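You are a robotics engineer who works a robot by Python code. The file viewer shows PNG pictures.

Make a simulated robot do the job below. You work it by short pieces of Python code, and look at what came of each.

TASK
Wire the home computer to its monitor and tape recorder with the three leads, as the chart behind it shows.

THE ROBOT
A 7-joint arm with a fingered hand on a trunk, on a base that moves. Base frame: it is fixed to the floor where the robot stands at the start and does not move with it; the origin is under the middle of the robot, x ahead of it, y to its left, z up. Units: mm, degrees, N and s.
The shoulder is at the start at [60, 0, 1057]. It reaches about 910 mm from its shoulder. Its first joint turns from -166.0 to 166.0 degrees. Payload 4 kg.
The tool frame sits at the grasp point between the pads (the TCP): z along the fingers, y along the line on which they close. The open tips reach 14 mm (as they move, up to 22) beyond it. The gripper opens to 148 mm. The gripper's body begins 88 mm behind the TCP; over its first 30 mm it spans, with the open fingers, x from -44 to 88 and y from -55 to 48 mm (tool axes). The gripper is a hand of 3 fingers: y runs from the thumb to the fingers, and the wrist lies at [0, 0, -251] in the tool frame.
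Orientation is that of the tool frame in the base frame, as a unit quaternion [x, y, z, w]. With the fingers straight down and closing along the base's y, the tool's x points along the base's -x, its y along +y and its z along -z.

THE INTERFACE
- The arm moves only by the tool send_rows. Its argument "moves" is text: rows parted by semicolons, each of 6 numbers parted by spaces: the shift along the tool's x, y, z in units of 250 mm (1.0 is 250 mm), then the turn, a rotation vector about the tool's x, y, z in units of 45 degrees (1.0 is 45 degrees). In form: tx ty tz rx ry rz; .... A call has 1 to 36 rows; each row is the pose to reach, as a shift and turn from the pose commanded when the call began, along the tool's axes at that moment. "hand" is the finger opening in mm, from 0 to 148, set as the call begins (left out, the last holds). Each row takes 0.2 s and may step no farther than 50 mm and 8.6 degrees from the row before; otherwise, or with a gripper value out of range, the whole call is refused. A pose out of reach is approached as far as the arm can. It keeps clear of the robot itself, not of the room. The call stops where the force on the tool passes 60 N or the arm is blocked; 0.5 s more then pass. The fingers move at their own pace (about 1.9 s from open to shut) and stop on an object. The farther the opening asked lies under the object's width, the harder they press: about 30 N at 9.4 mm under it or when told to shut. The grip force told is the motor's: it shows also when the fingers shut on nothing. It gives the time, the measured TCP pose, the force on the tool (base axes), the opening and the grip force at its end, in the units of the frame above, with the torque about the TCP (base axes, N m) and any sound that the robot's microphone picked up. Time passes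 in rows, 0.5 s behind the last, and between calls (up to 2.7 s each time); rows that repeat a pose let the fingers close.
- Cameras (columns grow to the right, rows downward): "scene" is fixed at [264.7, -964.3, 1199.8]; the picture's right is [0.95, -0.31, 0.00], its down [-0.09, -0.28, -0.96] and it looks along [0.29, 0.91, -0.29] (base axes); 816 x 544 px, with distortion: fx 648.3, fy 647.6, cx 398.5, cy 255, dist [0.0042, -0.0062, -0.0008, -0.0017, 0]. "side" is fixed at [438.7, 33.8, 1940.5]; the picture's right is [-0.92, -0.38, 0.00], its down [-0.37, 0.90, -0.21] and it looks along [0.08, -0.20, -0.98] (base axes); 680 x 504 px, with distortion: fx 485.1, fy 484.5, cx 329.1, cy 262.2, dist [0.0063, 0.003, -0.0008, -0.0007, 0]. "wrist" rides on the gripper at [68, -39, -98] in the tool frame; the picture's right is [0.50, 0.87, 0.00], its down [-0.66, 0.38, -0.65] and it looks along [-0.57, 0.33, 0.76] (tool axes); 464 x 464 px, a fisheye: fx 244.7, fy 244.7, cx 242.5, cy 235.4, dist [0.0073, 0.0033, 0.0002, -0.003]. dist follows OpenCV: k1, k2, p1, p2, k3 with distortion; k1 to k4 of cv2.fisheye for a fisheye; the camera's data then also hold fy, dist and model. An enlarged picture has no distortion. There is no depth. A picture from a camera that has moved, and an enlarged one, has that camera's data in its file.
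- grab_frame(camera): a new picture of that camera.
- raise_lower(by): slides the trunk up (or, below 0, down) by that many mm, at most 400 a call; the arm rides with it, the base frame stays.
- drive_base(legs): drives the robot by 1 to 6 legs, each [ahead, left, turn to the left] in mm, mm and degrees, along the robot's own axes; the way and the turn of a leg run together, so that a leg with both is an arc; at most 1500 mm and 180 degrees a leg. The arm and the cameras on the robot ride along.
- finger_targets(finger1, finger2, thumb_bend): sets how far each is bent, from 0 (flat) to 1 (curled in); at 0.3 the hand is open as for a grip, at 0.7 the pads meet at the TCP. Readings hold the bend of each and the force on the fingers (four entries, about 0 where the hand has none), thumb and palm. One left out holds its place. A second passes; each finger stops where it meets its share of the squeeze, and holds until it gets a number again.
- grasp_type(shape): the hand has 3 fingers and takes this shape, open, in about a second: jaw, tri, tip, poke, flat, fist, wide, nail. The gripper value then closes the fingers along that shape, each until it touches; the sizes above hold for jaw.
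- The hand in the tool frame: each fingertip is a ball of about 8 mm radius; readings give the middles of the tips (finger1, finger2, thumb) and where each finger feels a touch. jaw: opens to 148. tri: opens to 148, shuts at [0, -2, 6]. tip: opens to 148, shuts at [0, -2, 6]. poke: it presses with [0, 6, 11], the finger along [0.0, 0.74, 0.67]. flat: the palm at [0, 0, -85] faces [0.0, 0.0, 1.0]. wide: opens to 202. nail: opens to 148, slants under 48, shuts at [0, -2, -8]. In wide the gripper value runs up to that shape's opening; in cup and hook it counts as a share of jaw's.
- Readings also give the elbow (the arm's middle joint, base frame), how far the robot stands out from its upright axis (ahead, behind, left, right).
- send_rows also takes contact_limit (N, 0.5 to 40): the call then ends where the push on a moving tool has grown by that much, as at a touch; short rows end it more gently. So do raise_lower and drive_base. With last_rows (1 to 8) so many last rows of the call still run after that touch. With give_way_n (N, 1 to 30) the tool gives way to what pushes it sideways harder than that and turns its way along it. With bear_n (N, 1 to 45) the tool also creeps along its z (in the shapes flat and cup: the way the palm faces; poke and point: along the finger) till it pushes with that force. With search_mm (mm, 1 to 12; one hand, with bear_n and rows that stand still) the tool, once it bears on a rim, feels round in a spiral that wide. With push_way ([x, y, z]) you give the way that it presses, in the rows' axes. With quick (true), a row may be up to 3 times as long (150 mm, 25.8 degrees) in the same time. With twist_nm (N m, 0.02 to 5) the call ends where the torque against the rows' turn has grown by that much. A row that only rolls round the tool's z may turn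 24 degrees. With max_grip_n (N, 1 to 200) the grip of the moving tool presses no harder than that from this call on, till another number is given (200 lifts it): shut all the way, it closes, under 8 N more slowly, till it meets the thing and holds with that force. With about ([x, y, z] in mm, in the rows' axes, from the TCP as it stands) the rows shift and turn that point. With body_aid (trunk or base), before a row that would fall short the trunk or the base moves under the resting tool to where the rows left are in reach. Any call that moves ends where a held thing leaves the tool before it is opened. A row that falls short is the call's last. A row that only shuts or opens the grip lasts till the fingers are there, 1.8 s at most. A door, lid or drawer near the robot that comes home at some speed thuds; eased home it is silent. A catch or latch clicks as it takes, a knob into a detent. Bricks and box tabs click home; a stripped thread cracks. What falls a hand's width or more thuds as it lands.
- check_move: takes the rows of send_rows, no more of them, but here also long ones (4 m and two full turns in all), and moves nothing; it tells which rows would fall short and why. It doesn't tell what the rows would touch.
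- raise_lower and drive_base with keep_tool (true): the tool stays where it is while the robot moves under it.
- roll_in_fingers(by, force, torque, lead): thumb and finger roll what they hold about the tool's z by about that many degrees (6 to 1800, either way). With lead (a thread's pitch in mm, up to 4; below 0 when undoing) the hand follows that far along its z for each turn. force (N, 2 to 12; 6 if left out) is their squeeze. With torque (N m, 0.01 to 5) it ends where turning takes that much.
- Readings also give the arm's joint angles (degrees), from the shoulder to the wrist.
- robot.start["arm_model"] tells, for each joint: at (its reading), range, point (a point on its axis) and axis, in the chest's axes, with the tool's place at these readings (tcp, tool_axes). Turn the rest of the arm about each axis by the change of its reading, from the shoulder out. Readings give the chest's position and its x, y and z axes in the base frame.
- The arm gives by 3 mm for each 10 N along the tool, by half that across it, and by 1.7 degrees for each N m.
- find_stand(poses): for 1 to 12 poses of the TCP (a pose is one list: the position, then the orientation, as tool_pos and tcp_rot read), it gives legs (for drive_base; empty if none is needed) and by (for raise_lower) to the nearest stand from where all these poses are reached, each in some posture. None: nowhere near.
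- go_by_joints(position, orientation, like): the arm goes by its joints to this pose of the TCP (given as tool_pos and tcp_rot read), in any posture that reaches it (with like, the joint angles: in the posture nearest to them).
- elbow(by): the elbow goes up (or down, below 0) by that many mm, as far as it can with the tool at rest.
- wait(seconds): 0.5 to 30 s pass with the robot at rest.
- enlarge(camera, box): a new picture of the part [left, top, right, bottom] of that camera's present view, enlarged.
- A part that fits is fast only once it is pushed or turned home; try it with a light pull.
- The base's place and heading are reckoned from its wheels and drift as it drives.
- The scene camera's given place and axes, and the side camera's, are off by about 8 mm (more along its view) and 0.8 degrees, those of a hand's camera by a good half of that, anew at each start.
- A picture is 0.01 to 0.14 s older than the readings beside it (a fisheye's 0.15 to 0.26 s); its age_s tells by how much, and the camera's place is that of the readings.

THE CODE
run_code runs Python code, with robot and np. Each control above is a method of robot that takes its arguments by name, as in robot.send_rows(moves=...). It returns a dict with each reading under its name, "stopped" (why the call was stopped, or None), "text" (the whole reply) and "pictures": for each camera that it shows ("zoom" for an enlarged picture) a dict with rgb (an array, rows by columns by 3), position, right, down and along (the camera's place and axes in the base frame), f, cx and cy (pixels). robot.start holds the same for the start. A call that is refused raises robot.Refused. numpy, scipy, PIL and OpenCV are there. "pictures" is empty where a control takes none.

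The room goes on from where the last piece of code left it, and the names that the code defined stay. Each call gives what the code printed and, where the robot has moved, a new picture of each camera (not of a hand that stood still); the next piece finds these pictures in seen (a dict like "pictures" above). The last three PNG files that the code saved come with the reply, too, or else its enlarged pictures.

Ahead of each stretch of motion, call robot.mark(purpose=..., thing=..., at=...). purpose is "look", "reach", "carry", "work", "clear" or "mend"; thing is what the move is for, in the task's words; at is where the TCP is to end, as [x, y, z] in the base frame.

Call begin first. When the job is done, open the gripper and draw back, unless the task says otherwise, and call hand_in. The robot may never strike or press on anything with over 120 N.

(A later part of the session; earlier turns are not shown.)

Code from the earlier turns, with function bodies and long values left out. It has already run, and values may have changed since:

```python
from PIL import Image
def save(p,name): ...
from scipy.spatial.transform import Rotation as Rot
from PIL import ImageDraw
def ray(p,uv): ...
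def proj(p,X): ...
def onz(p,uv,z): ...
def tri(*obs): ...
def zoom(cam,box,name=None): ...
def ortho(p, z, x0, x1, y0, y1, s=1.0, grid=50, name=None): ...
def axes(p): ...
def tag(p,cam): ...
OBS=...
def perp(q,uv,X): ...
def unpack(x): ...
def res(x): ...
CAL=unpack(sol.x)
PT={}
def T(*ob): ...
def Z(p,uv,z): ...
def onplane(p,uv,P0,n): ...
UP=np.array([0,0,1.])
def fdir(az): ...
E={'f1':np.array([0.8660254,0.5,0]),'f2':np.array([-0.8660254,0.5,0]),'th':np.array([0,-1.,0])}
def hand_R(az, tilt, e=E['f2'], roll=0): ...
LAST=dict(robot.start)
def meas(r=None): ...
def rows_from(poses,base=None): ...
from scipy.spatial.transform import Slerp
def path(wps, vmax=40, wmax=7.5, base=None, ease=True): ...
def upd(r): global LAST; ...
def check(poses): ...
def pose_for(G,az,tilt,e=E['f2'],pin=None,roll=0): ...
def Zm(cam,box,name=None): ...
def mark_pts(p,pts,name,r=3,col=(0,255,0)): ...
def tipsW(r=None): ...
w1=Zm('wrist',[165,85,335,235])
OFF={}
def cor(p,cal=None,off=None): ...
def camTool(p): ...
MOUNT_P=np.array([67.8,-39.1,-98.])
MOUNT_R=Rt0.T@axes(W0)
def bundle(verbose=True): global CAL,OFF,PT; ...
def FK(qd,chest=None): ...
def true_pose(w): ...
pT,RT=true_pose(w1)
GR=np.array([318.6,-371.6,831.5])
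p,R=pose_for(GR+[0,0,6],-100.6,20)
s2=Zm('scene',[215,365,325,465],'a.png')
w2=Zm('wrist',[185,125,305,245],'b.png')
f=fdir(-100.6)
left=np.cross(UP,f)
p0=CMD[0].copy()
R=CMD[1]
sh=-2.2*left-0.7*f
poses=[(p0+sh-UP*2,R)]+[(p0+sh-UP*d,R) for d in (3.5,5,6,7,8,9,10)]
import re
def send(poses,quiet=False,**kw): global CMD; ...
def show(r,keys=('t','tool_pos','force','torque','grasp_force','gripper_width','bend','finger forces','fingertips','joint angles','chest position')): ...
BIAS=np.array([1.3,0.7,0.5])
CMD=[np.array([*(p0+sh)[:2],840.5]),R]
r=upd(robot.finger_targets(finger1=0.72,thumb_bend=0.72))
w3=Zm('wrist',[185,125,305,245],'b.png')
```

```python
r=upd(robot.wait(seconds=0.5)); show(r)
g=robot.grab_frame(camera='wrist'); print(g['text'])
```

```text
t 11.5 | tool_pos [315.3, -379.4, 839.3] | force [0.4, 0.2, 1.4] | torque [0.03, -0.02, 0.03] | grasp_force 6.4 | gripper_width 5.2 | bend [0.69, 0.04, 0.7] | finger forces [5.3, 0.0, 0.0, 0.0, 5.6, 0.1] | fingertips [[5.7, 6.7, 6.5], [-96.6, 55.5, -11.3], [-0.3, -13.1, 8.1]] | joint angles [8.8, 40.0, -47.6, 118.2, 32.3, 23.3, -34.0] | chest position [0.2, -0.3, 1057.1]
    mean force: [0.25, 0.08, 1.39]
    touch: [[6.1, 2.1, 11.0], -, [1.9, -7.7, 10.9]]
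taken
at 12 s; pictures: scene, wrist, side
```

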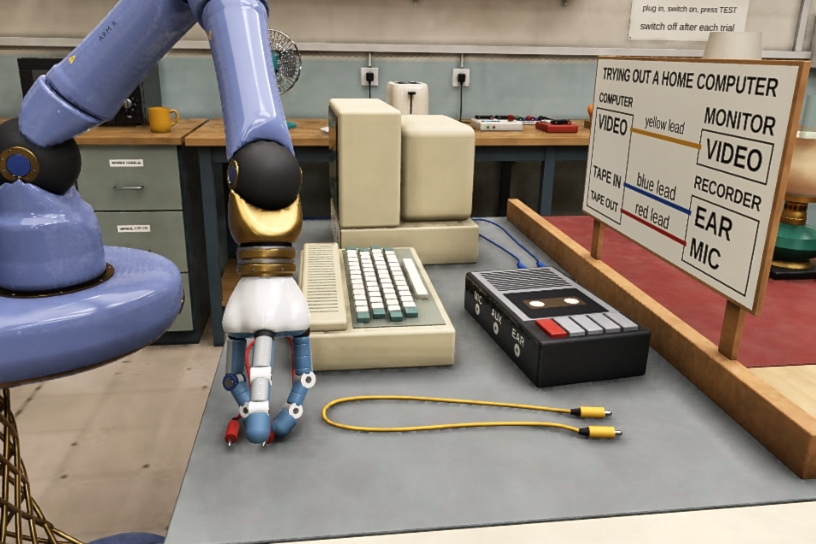

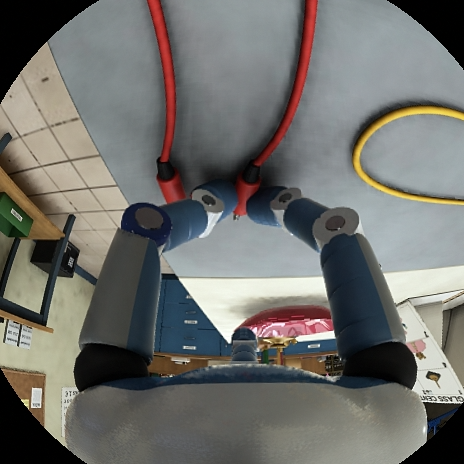

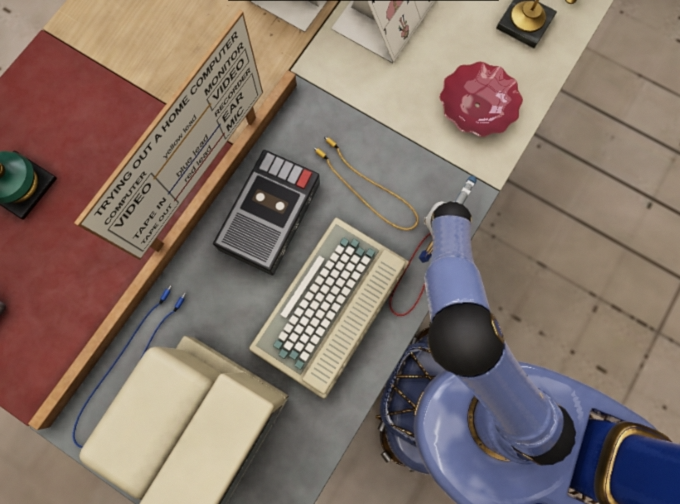

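```python
robot.mark(purpose='carry',thing='red lead, first plug to the recorder MIC socket',at=[628,-171,857])
p0,R=CMD[0].copy(),CMD[1]
r=send([(p0+UP*d,R) for d in (4,10,16,20)])
s4=Zm('scene',[215,350,325,450],'a.png'); w4=Zm('wrist',[185,125,305,245],'b.png'); w4['pid']=4
```

```text
t 12.8 | tool_pos [316.1, -378.0, 859.3] | force [0.2, -0.6, -0.7] | torque [0.02, 0.01, 0.0] | grasp_force 4.5 | gripper_width 5.2 | bend [0.69, 0.04, 0.7] | finger forces [5.0, 0.1, 0.0, 0.1, 4.7, 0.0] | fingertips [[6.6, 5.1, 5.6], [-96.6, 55.5, -11.3], [-0.3, -13.1, 8.1]] | joint angles [6.4, 38.0, -50.7, 118.0, 30.1, 26.0, -32.6] | chest position [0.3, -0.4, 1057.1]
    touch: [[5.7, 0.4, 10.9], -, [2.7, -8.1, 11.2]]
   meas-cmd [-1.84 -1.71 -1.2 ] [ 0.25 -0.08 -0.11]
at 13 s; pictures: scene, wrist, side, a.png, b.png
```

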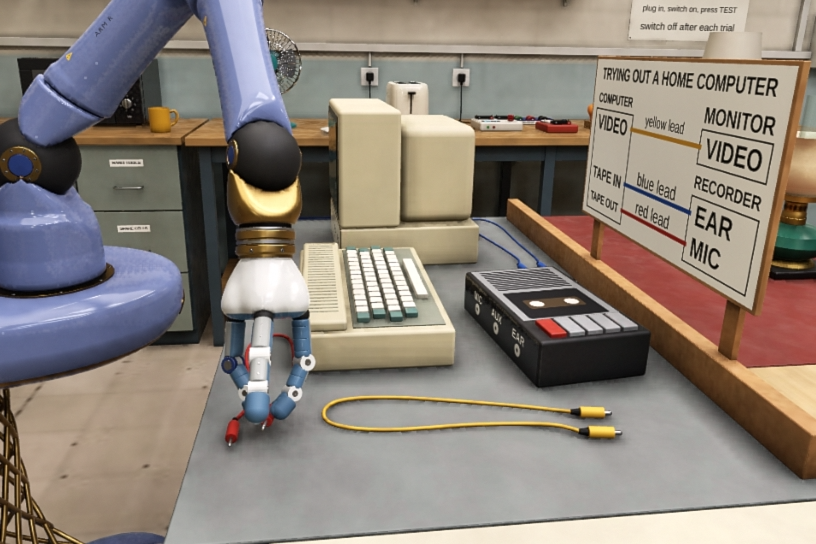

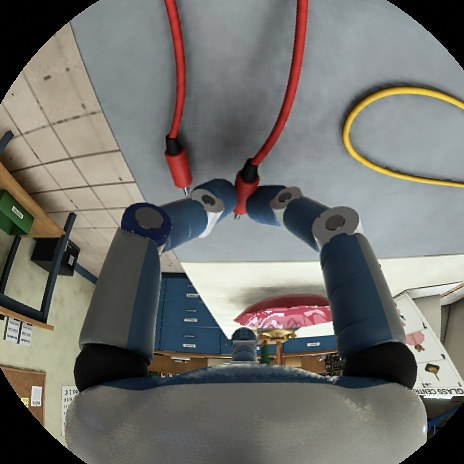

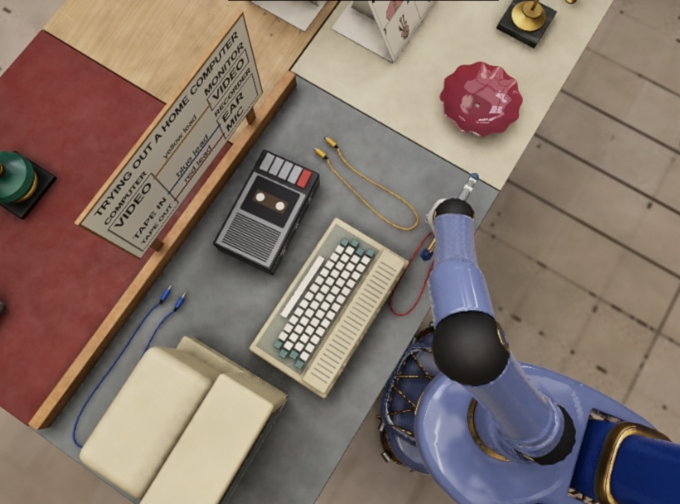

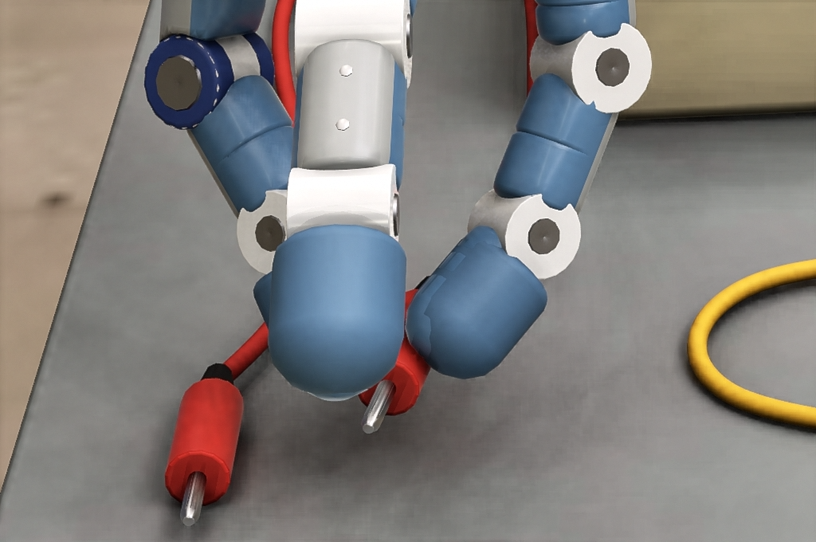

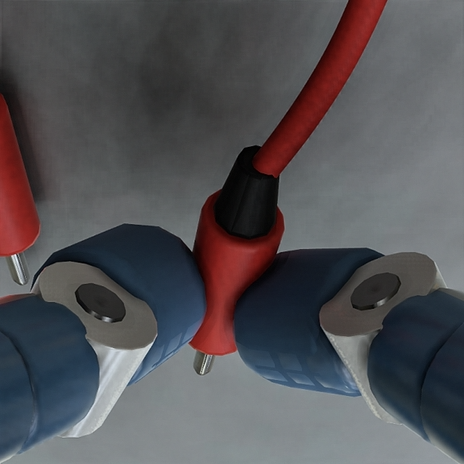

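```python
r=upd(robot.finger_targets(finger1=0.77,thumb_bend=0.77)); show(r)
s5=Zm('scene',[215,350,325,450],'a.png'); w5=Zm('wrist',[185,125,305,245],'b.png'); w5['pid']=5
```

```text
t 13.7 | tool_pos [316.0, -378.1, 859.3] | force [-1.0, 0.1, 0.3] | torque [0.02, -0.03, 0.0] | grasp_force 0.0 | gripper_width 0.0 | bend [0.71, 0.04, 0.77] | finger forces [0.1, 0.0, 0.1, 0.0, 0.0, 0.0] | fingertips [[2.9, 9.4, 4.6], [-96.6, 55.5, -11.3], [0.7, 0.3, 0.5]] | joint angles [6.4, 38.1, -50.7, 118.0, 30.1, 26.0, -32.6] | chest position [0.3, -0.4, 1057.1]
    mean force: [-0.11, -0.06, -0.01]
at 14 s; pictures: scene, wrist, side, a.png, b.png
```

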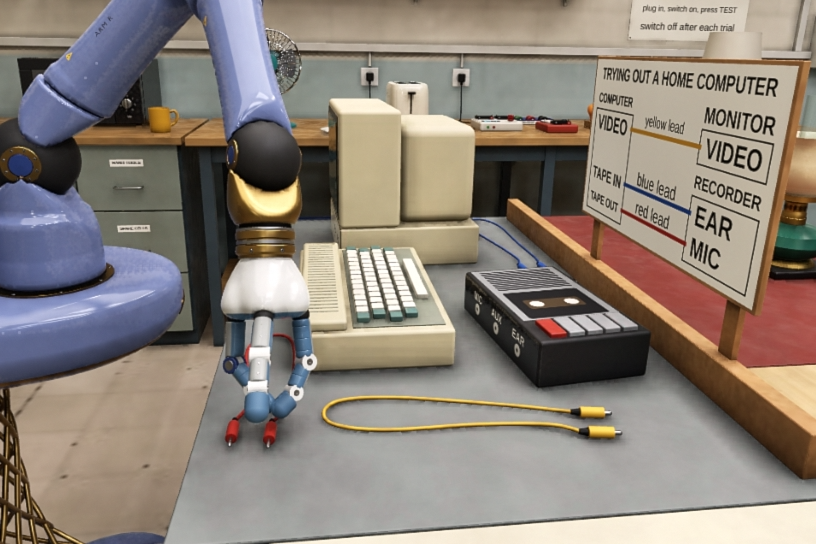

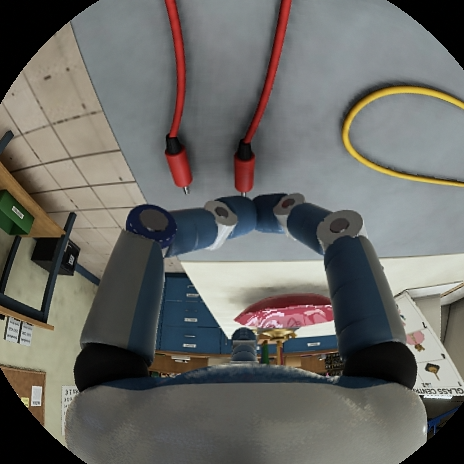

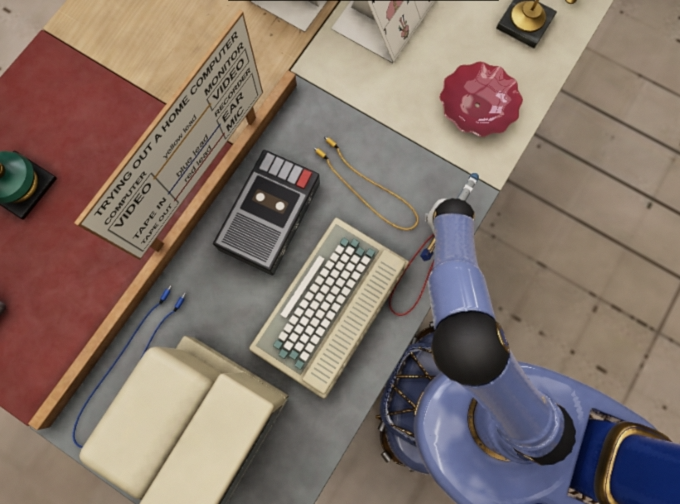

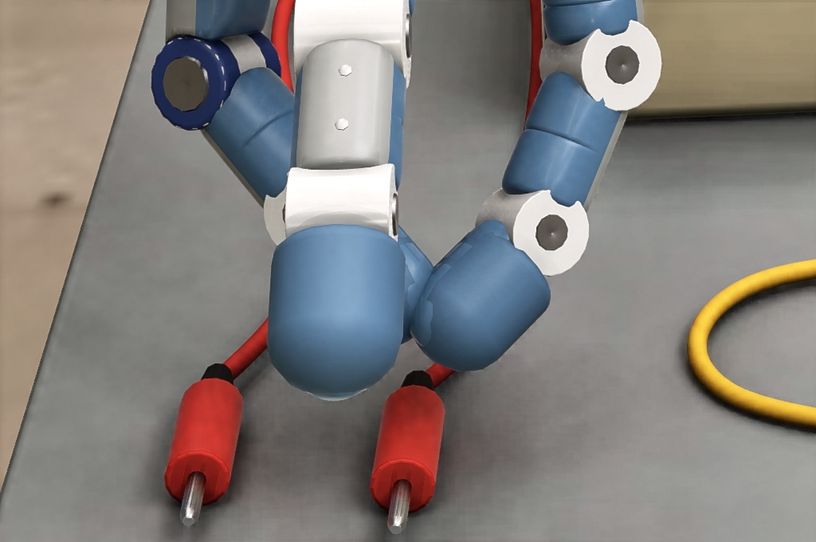

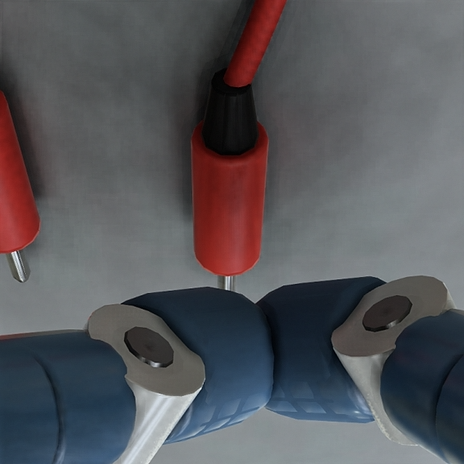

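```python
def plug_rings(tip,f,pin=13.,rp=1.75):
    f=np.array(f,float);f/=np.linalg.norm(f); a=np.cross(f,UP);a/=np.linalg.norm(a);b=np.cross(a,f)
    th=np.linspace(0,2*np.pi,25); C=np.outer(np.cos(th),a)+np.outer(np.sin(th),b)
    return [np.array(tip)-f*s+r*C for s,r in [(1.2,rp),(pin,6),(pin+26,6),(pin+36,2.9)]]
def overlay(p,curves,name,scale=1,col=(0,255,0)):
    im=Image.fromarray(np.asarray(p['rgb']).astype(np.uint8))
    if scale!=1: im=im.resize((int(im.width*scale),int(im.height*scale)),Image.BICUBIC)
    d=ImageDraw.Draw(im)
    for c in curves:
        uv=(proj(cor(p),c)+0.5)*scale-0.5
        if len(uv)==1: u,v=uv[0]; d.line([(u-5,v),(u+5,v)],fill=col); d.line([(u,v-5),(u,v+5)],fill=col)
        else: d.line([tuple(x) for x in uv],fill=col)
    if name: im.save(name)
    return im
# more calibration sightings of the unmoved plugs
OBS['rRtip']+=[(w2,(217,342)),(s2,(406,428))]; OBS['rRrear']+=[(w2,(210,116))]
OBS['rLtip']+=[(w4,(22,283)),(w5,(22,281)),(s4,(189,522))]
bundle(False)
for k in ('rLtip','rRtip','rLrear','rRrear','yFtip','MIC'): print(k,PT[k])
print('true cam in tool',MOUNT_P+MOUNT_R@CAL['wrist'][:3])
za=827.8
rear=Z(w5,(233,82),za); print('rear',rear,T((w5,(233,82)),(s5,(417,379))))
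tip=Z(s5,(396,529),za); print(tip, Z(w5,(227,275),za+6))
```

```text
{'scene': array([-2.26,  1.09,  1.75, -0.56, -0.22, -1.04]), 'side': array([12.5 ,  4.97,  6.05,  0.25, -0.72,  0.45]), 'wrist': array([-1.74,  4.41,  1.87,  0.15,  0.02,  0.31])} {0: array([ 3.32, -1.41, -0.29,  0.03,  0.04, -0.19]), 1: array([-1.12,  1.59, -0.15,  0.02,  0.07,  0.09]), 2: array([ 0.36, -0.15,  0.  , -0.  , -0.01,  0.01]), 4: array([-0.13, -0.03,  0.11, -0.01,  0.01, -0.01]), 5: array([-0.09, -0.17,  0.25, -0.02,  0.01, -0.  ])} 93.4
rLtip [ 275.74 -390.24  827.54]
rRtip [ 313.69 -397.05  827.93]
rLrear [ 284.61 -342.85  827.56]
rRrear [ 322.24 -348.97  829.27]
yFtip [ 674.39 -443.97  829.06]
MIC [ 637.05 -169.86  846.88]
true cam in tool [ 62.98 -38.33 -99.46]
rear [ 321.2 -354.9  827.8] (array([ 321. , -354.8,  827.9]), array([0.2, 0.2]))
[ 311.2 -403.8  827.8] [ 314.  -388.2  833.8]
at 14 s; pictures: none, as the robot has not moved
```

```python
pT=(true_pose(w4)[0]+true_pose(w5)[0])/2; BIAS=CMD[0]-pT; print('bias',BIAS,FK(LAST['joint angles'],LAST['chest position'])[0]-pT)
GR=np.array([316.8,-376.4,832.0])
p,R=pose_for(GR+[0,0,6],-101.2,18)
robot.mark(purpose='mend',thing='red lead, first plug',at=[float(v) for v in p-[0,0,6]])
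r=upd(robot.finger_targets(finger1=0.64,thumb_bend=0.64)); show(r)
r=send(path([(p+BIAS,R)],vmax=6))
w6=Zm('wrist',[185,125,305,245]); w6['pid']=6
overlay(w6,plug_rings([311.6,-402.9,827.8],fdir(-101.2))+[[t] for t in tipsW()],'b.png',1.5)
```

```text
bias [1.   0.74 0.57] [-0.7  -1.25 -0.3 ]
t 14.6 | tool_pos [316.0, -378.1, 859.3] | force [-0.6, 0.7, -0.1] | torque [-0.02, -0.03, 0.04] | grasp_force 0.1 | gripper_width 16.9 | bend [0.64, 0.04, 0.64] | finger forces [0.0, 0.1, 0.0, 0.0, 0.0, 0.0] | fingertips [[15.7, 8.8, 5.8], [-96.6, 55.5, -11.3], [0.2, -19.1, 6.4]] | joint angles [6.4, 38.1, -50.7, 118.0, 30.1, 26.0, -32.6] | chest position [0.3, -0.4, 1057.1]
    mean force: [0.03, -0.01, -0.44]
t 15.9 | tool_pos [315.9, -383.6, 848.1] | force [0.4, -0.2, -0.4] | torque [-0.02, 0.01, 0.01] | grasp_force 0.1 | gripper_width 16.9 | bend [0.64, 0.04, 0.64] | finger forces [0.1, 0.0, 0.0, 0.0, 0.1, 0.0] | fingertips [[15.7, 8.8, 5.8], [-96.6, 55.5, -11.3], [0.2, -19.1, 6.4]] | joint angles [10.4, 39.2, -47.6, 116.5, 31.6, 26.4, -34.2] | chest position [0.2, -0.4, 1057.1]
   meas-cmd [-0.76 -2.2   1.32] [-0.03 -0.13  0.15]
at 16 s; pictures: scene, wrist, side, b.png
```

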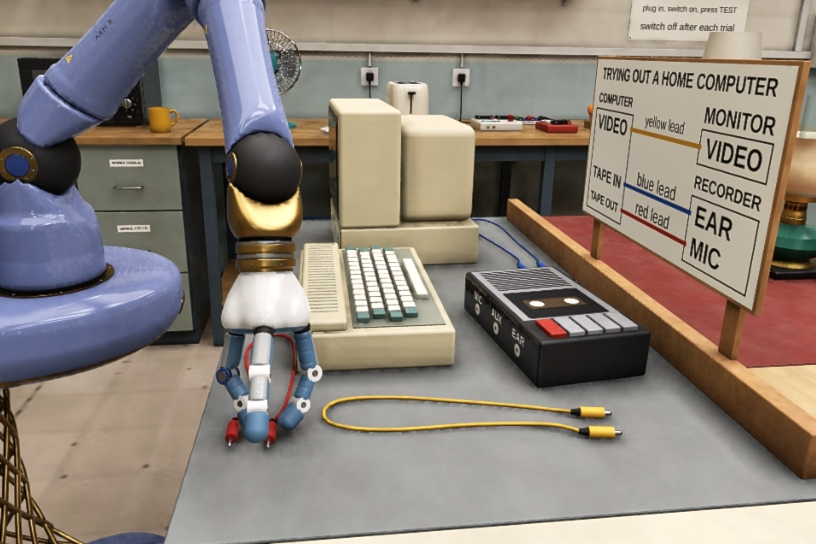

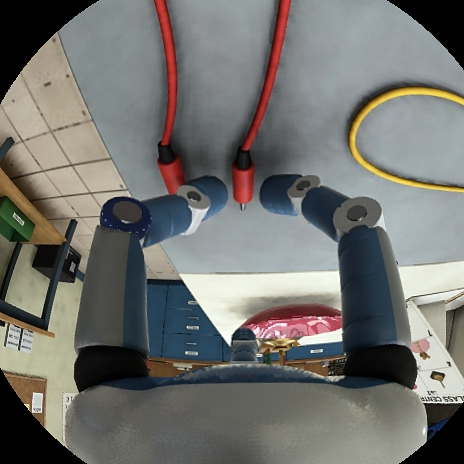

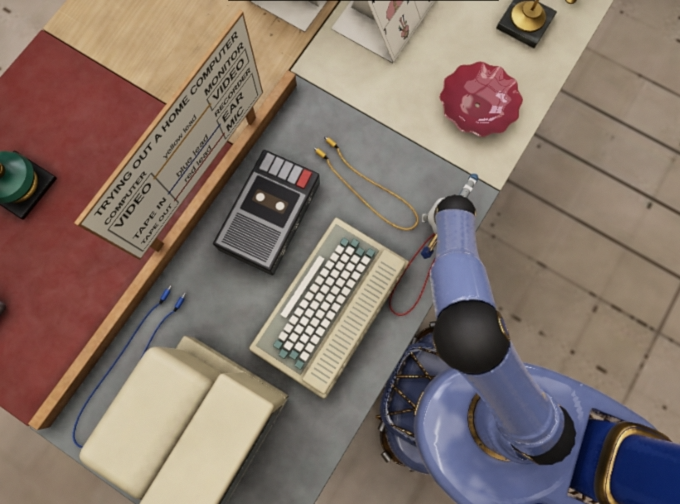

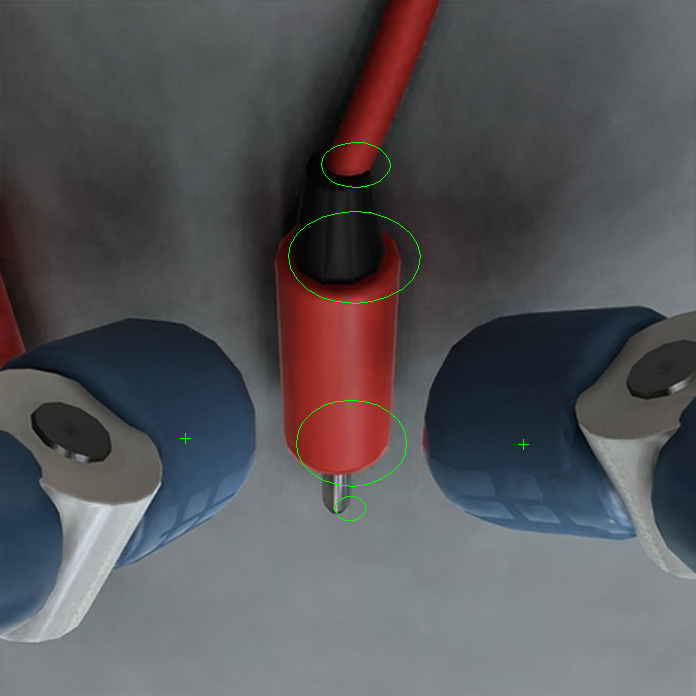

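```python
p0,R=CMD[0].copy(),CMD[1]
r=send([(p0-UP*d,R) for d in (2.5,4.5,6,7,8,9,10,11)],contact_limit=4)
print(CMD[0],p0)
w7=Zm('wrist',[185,125,305,245],'a.png'); w7['pid']=7
```

```text
t 18.1 | tool_pos [315.2, -383.0, 839.1] | force [1.4, -1.6, 3.5] | torque [0.01, 0.0, 0.02] | grasp_force 2.2 | gripper_width 18.7 | bend [0.64, 0.04, 0.64] | finger forces [0.1, 0.1, 0.0, 0.0, 4.0, 0.0] | fingertips [[16.2, 9.4, 6.6], [-96.6, 55.5, -11.3], [0.2, -19.1, 6.4]] | joint angles [11.5, 39.9, -46.2, 116.6, 32.3, 25.2, -34.6] | chest position [0.3, -0.3, 1057.2]
    touch: [-, -, [4.9, -20.7, 15.0]]
    stopped in row 8: the force on the tool changed by as much as was asked; the commanded pose now lies on the row's line, as far along as the tool got
   meas-cmd [-1.46 -1.6  -0.57] [-0.13 -0.17  0.16]
[ 316.66 -381.4   839.67] [ 316.66 -381.4   846.78]
at 18 s; pictures: scene, wrist, side, a.png
```

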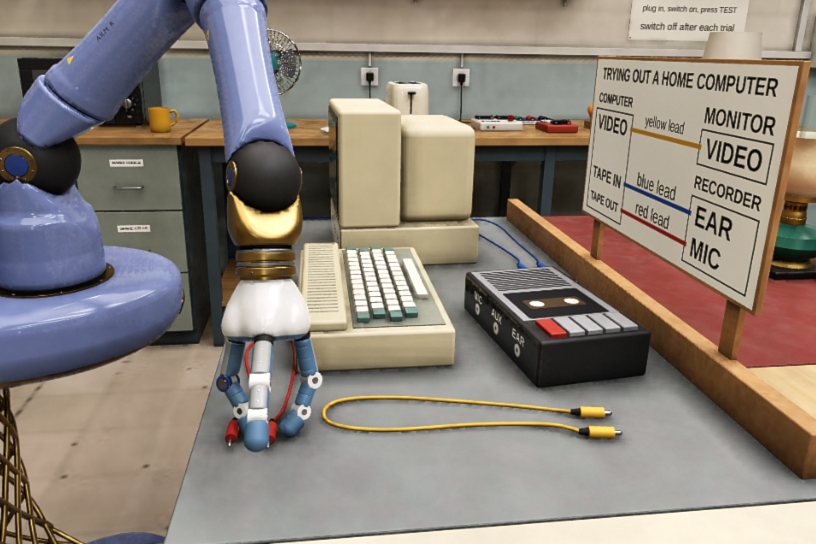

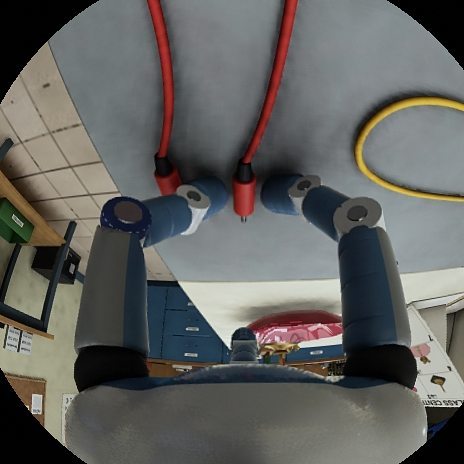

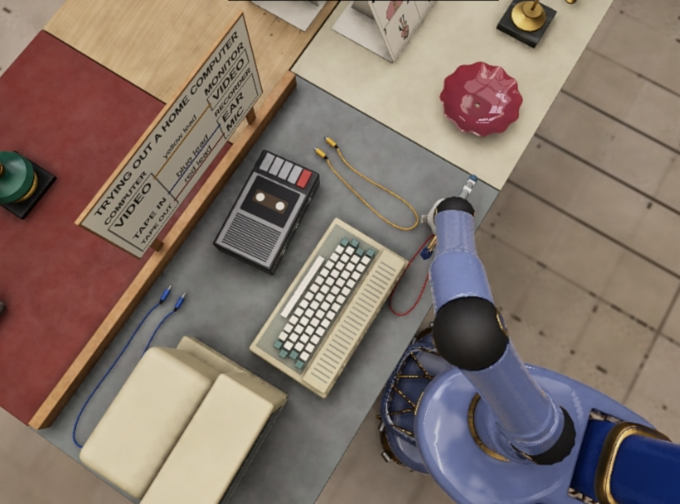

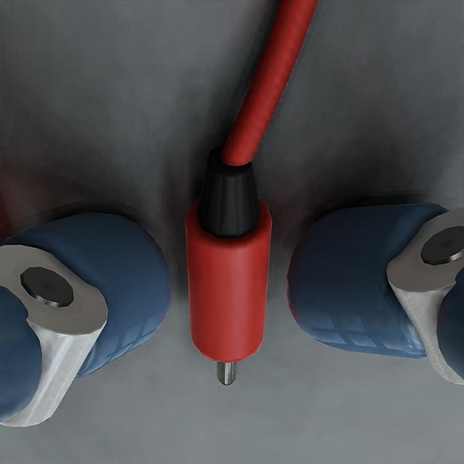

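```python
r=upd(robot.finger_targets(finger1=0.70,thumb_bend=0.715)); show(r)
w8=Zm('wrist',[185,125,305,245],'a.png'); w8['pid']=8
s8=Zm('scene',[215,365,325,465],'b.png')
```

```text
t 19.2 | tool_pos [315.3, -383.6, 840.5] | force [1.6, 1.0, 7.9] | torque [0.03, -0.02, -0.04] | grasp_force 13.6 | gripper_width 4.7 | bend [0.68, 0.04, 0.7] | finger forces [10.3, 0.0, 0.0, 0.0, 17.1, 0.1] | fingertips [[8.6, 5.6, 7.4], [-96.6, 55.5, -11.3], [-0.1, -12.3, 9.3]] | joint angles [11.4, 39.8, -46.3, 116.5, 32.2, 25.4, -34.6] | chest position [0.1, -0.0, 1057.2]
    mean force: [0.33, 0.64, 4.98]
    touch: [[7.3, 2.7, 10.0], -, [2.8, -10.1, 12.2]]
at 19 s; pictures: scene, wrist, side, a.png, b.png
```

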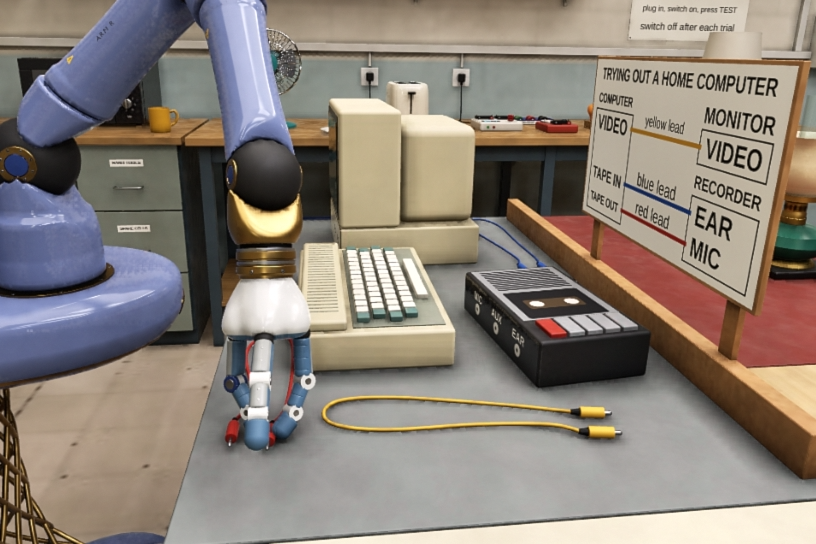

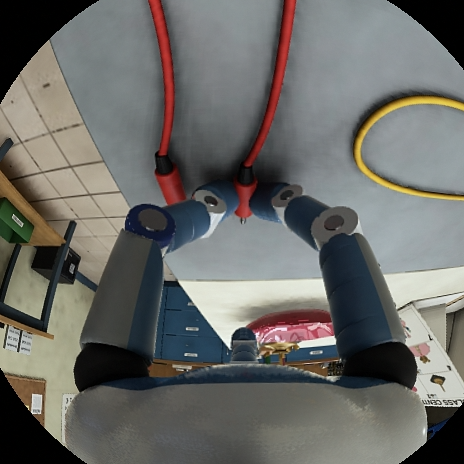

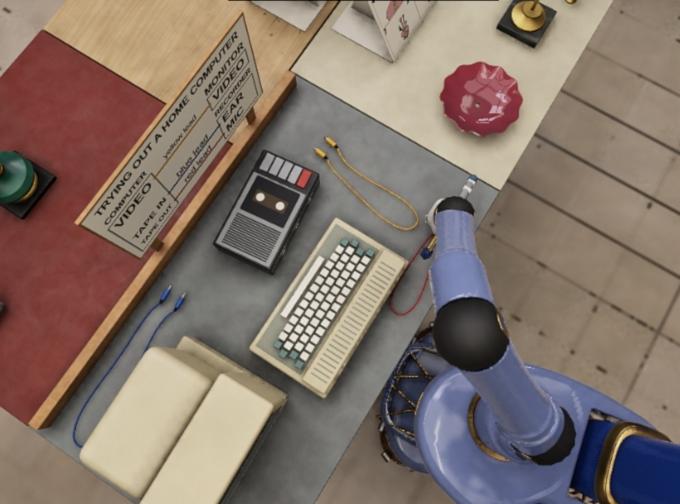

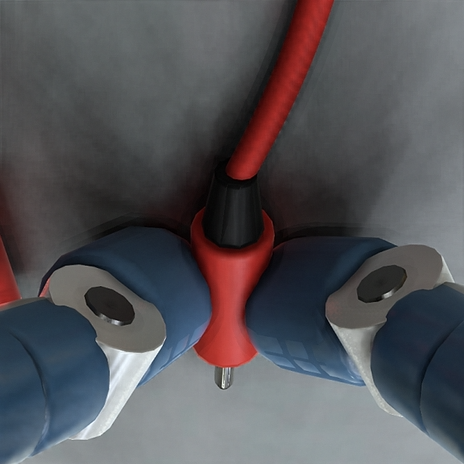

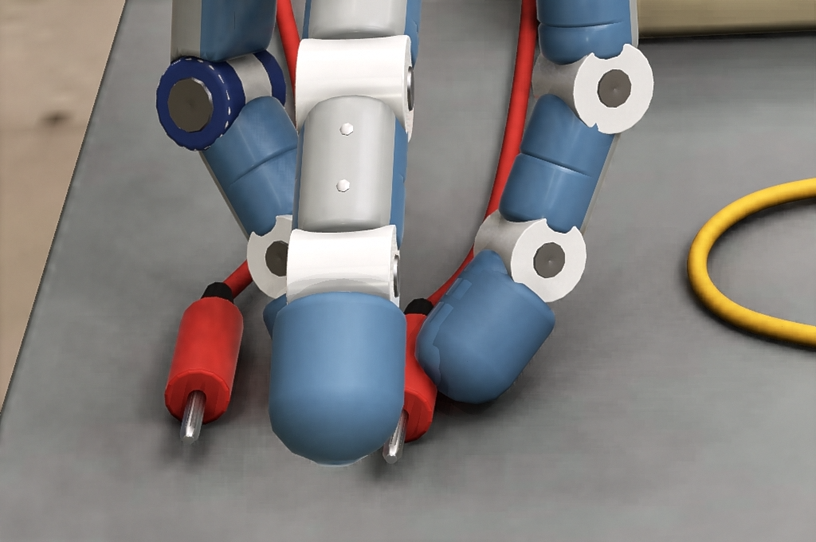

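```python
robot.mark(purpose='carry',thing='red lead, first plug to the recorder MIC socket',at=[628,-171,857])
p0,R=CMD[0].copy(),CMD[1]
r=send([(p0+UP*d,R) for d in (4,11,19,24)])
s9=Zm('scene',[215,350,325,450],'a.png'); w9=Zm('wrist',[185,125,305,245],'b.png'); w9['pid']=9
```

```text
t 20.5 | tool_pos [315.6, -383.4, 862.7] | force [-0.5, 0.8, 0.2] | torque [0.0, -0.01, 0.02] | grasp_force 9.5 | gripper_width 4.5 | bend [0.69, 0.04, 0.7] | finger forces [9.2, 0.0, 0.1, 0.0, 9.4, 0.0] | fingertips [[8.5, 2.4, 7.6], [-96.6, 55.5, -11.3], [0.4, -15.0, 10.8]] | joint angles [8.8, 37.6, -49.7, 116.3, 29.7, 28.4, -32.9] | chest position [0.3, -0.4, 1057.1]
    touch: [[9.2, -1.9, 13.0], -, [2.3, -10.6, 11.3]]
   meas-cmd [-1.06 -2.   -0.97] [-0.13 -0.17  0.16]
at 20 s; pictures: scene, wrist, side, a.png, b.png
```

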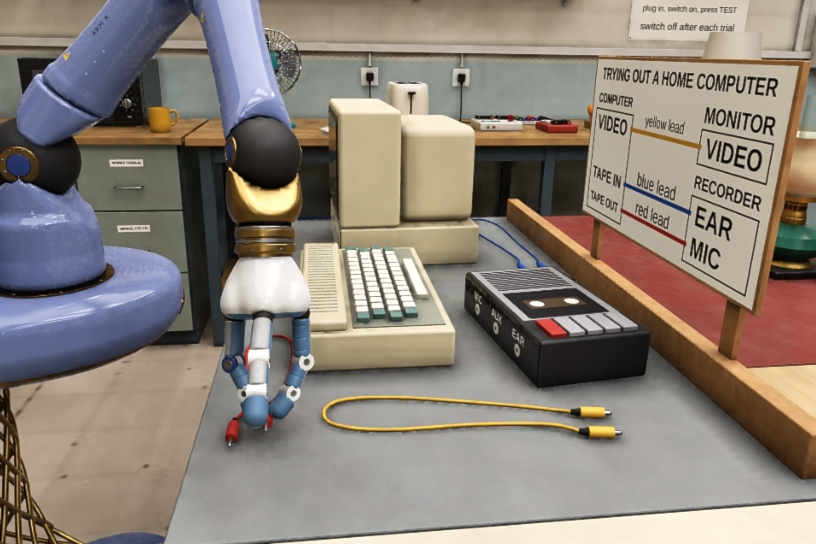

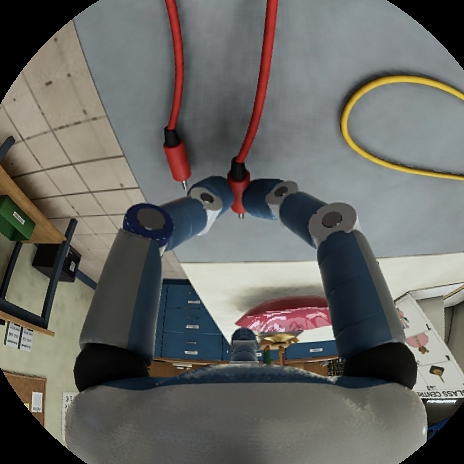

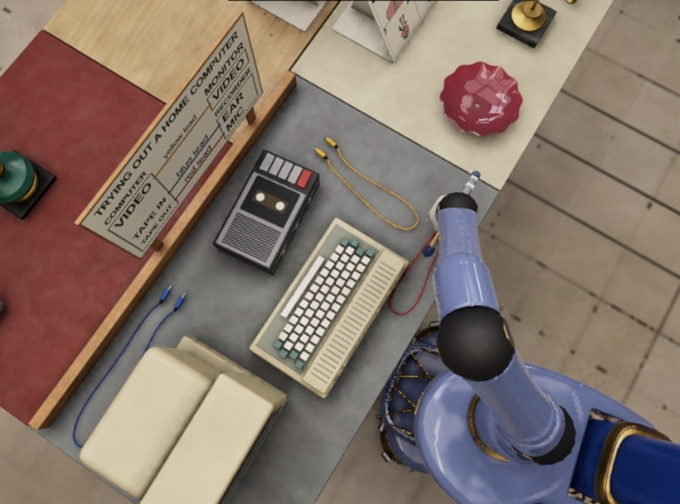

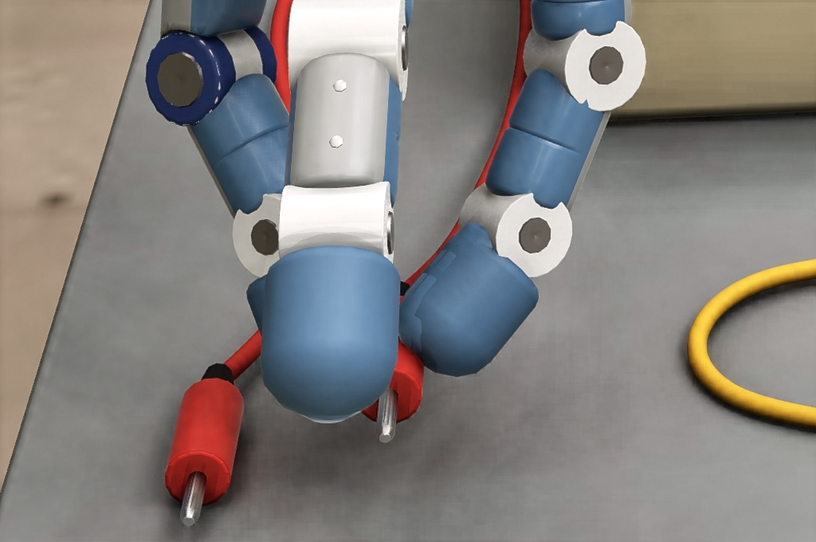

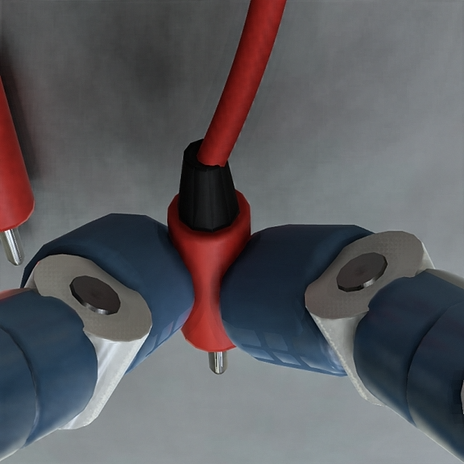

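```python
r=upd(robot.wait(seconds=1.5)); show(r)
w10=Zm('wrist',[185,125,305,245],'b.png'); w10['pid']=10
```

```text
t 22.0 | tool_pos [315.5, -383.3, 862.5] | force [-0.7, -0.1, -0.8] | torque [0.02, 0.01, -0.03] | grasp_force 9.1 | gripper_width 4.5 | bend [0.69, 0.04, 0.7] | finger forces [9.3, 0.0, 0.0, 0.0, 9.4, 0.1] | fingertips [[8.5, 2.4, 7.6], [-96.6, 55.5, -11.3], [0.4, -15.0, 10.8]] | joint angles [8.8, 37.6, -49.7, 116.3, 29.7, 28.4, -32.9] | chest position [0.3, -0.4, 1057.1]
    mean force: [0.27, -0.01, -0.08]
    touch: [[9.2, -2.2, 13.3], -, [3.3, -10.6, 10.7]]
at 22 s; pictures: scene, wrist, side, b.png
```

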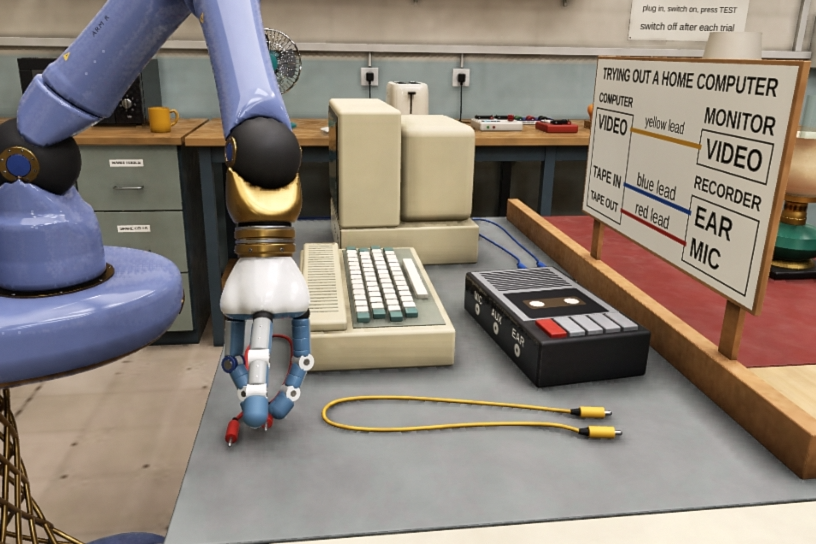

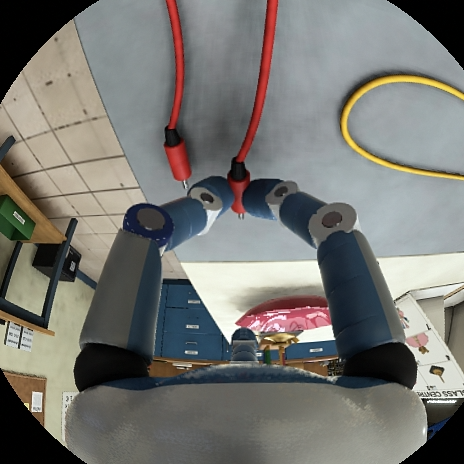

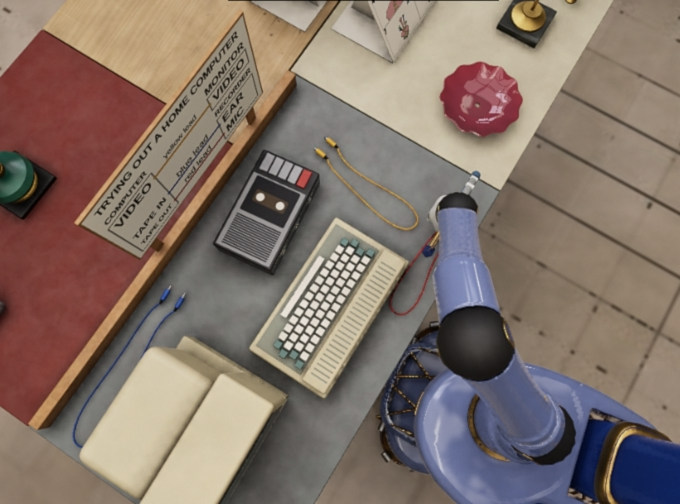

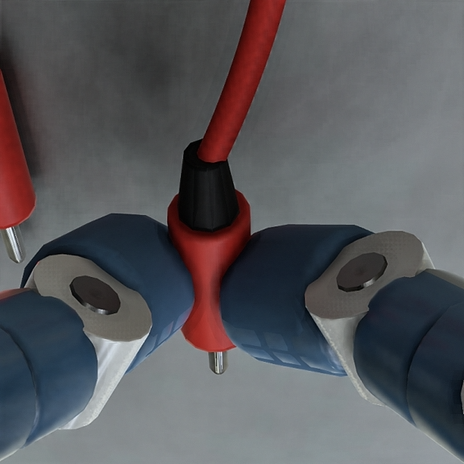

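```python
def pose_est():
    # mean of the told pose and the one from the joint readings
    p,R=meas(); return p,R
tipW,e=tri((cor(w9),(218,371)),(cor(s9),(386,438))); print(tipW,e)
o,d=ray(cor(w9),(205,154)); b=(tipW-o)@d; c=np.linalg.norm(tipW-o)**2-48**2; s=b-np.sqrt(b*b-c); rearW=o+s*d
fW=(tipW-rearW)/48; print(rearW,'az',np.degrees(np.arctan2(fW[1],fW[0])),'pitch',np.degrees(np.arcsin(fW[2])))
pT=CMD[0]-BIAS; RT=CMD[1]
TIP=RT.T@(tipW-pT); AX=RT.T@fW; print('tip in tool',TIP,AX)
def pose_tip(tip,az,tilt=18,roll=0):
    R=hand_R(az,tilt,roll=roll); return np.array(tip,float)-R@TIP+BIAS,R
wps=[pose_tip([335,-385,895],-88),pose_tip([440,-290,925],-48),pose_tip([570,-195,925],-12),pose_tip([632,-170,905],-3.2)]
pa=path(wps,vmax=28,wmax=6); print(len(pa))
r=send(pa)
s11=Zm('scene',[420,215,530,325],'a.png'); w11=Zm('wrist',[185,85,305,245],'b.png'); w11['pid']=11
```

```text
[ 309.31 -403.92  846.97] [0.91 0.91]
[ 316.31 -356.43  846.82] az -98.38629680574105 pitch 0.17894974083474818
tip in tool [-15.3    6.52  22.32] [-0.8   0.52  0.31]
20
t 26.3 | tool_pos [610.7, -166.6, 919.3] | force [0.6, 0.5, 0.3] | torque [0.01, 0.01, -0.02] | grasp_force 9.8 | gripper_width 4.4 | bend [0.69, 0.04, 0.7] | finger forces [9.7, 0.1, 0.0, 0.1, 9.5, 0.0] | fingertips [[9.2, 1.6, 6.9], [-96.6, 55.5, -11.3], [0.4, -15.0, 10.8]] | joint angles [6.4, 34.7, -17.6, 92.3, 24.4, 39.3, -93.1] | chest position [-0.6, 0.5, 1058.3]
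    touch: [[9.3, -1.4, 13.1], -, [3.0, -11.3, 12.0]]
   meas-cmd [ 0.15 -0.6  -2.39] [ 0.28  0.07 -0.29]
at 26 s; pictures: scene, wrist, side, a.png, b.png
```

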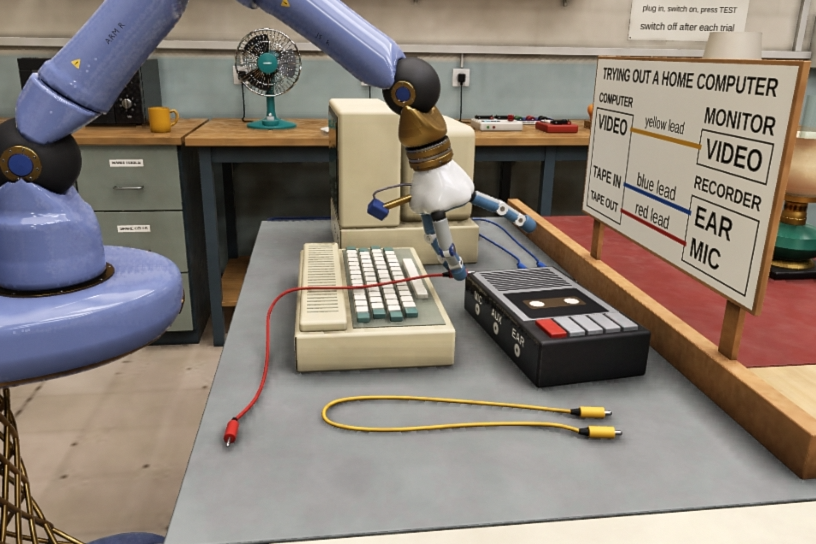

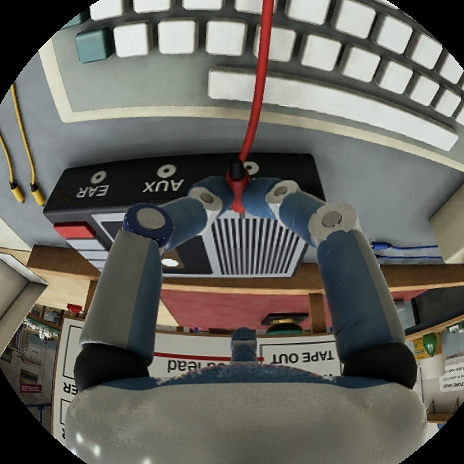

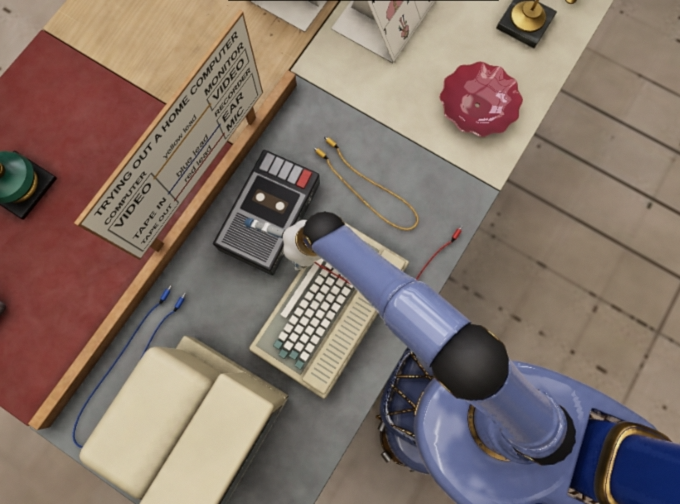

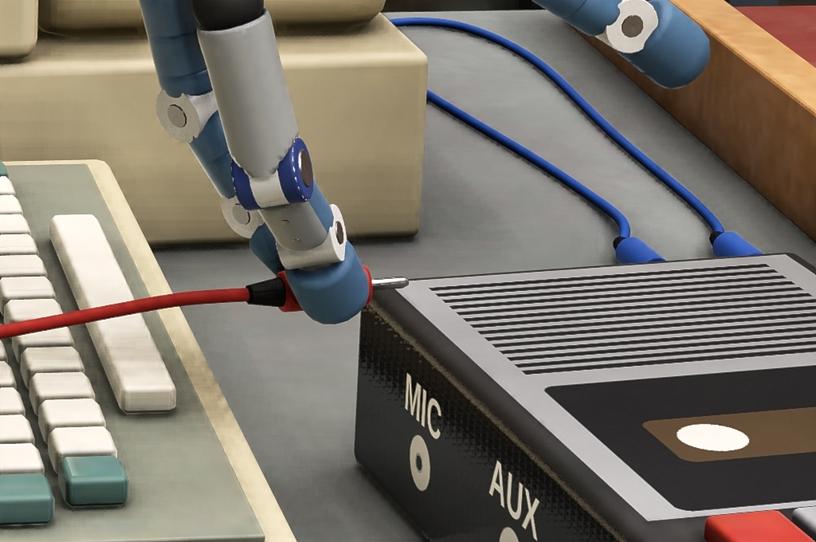

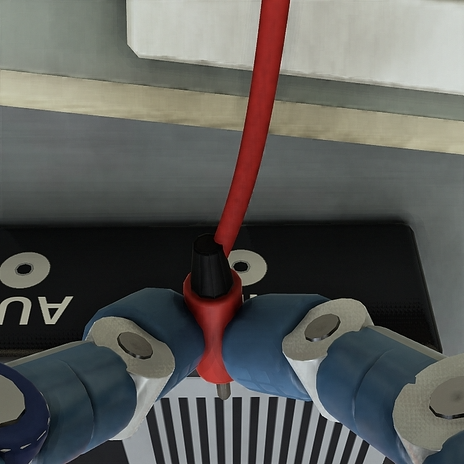

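```python
w11b=Zm('wrist',[5,130,205,290],'a.png'); w11b['pid']=11
w11c=Zm('wrist',[60,0,220,130],'b.png'); w11c['pid']=11
w11d=Zm('wrist',[205,145,285,225],'c.png'); w11d['pid']=11
```

```text
at 26 s; pictures: a.png, b.png, c.png
```

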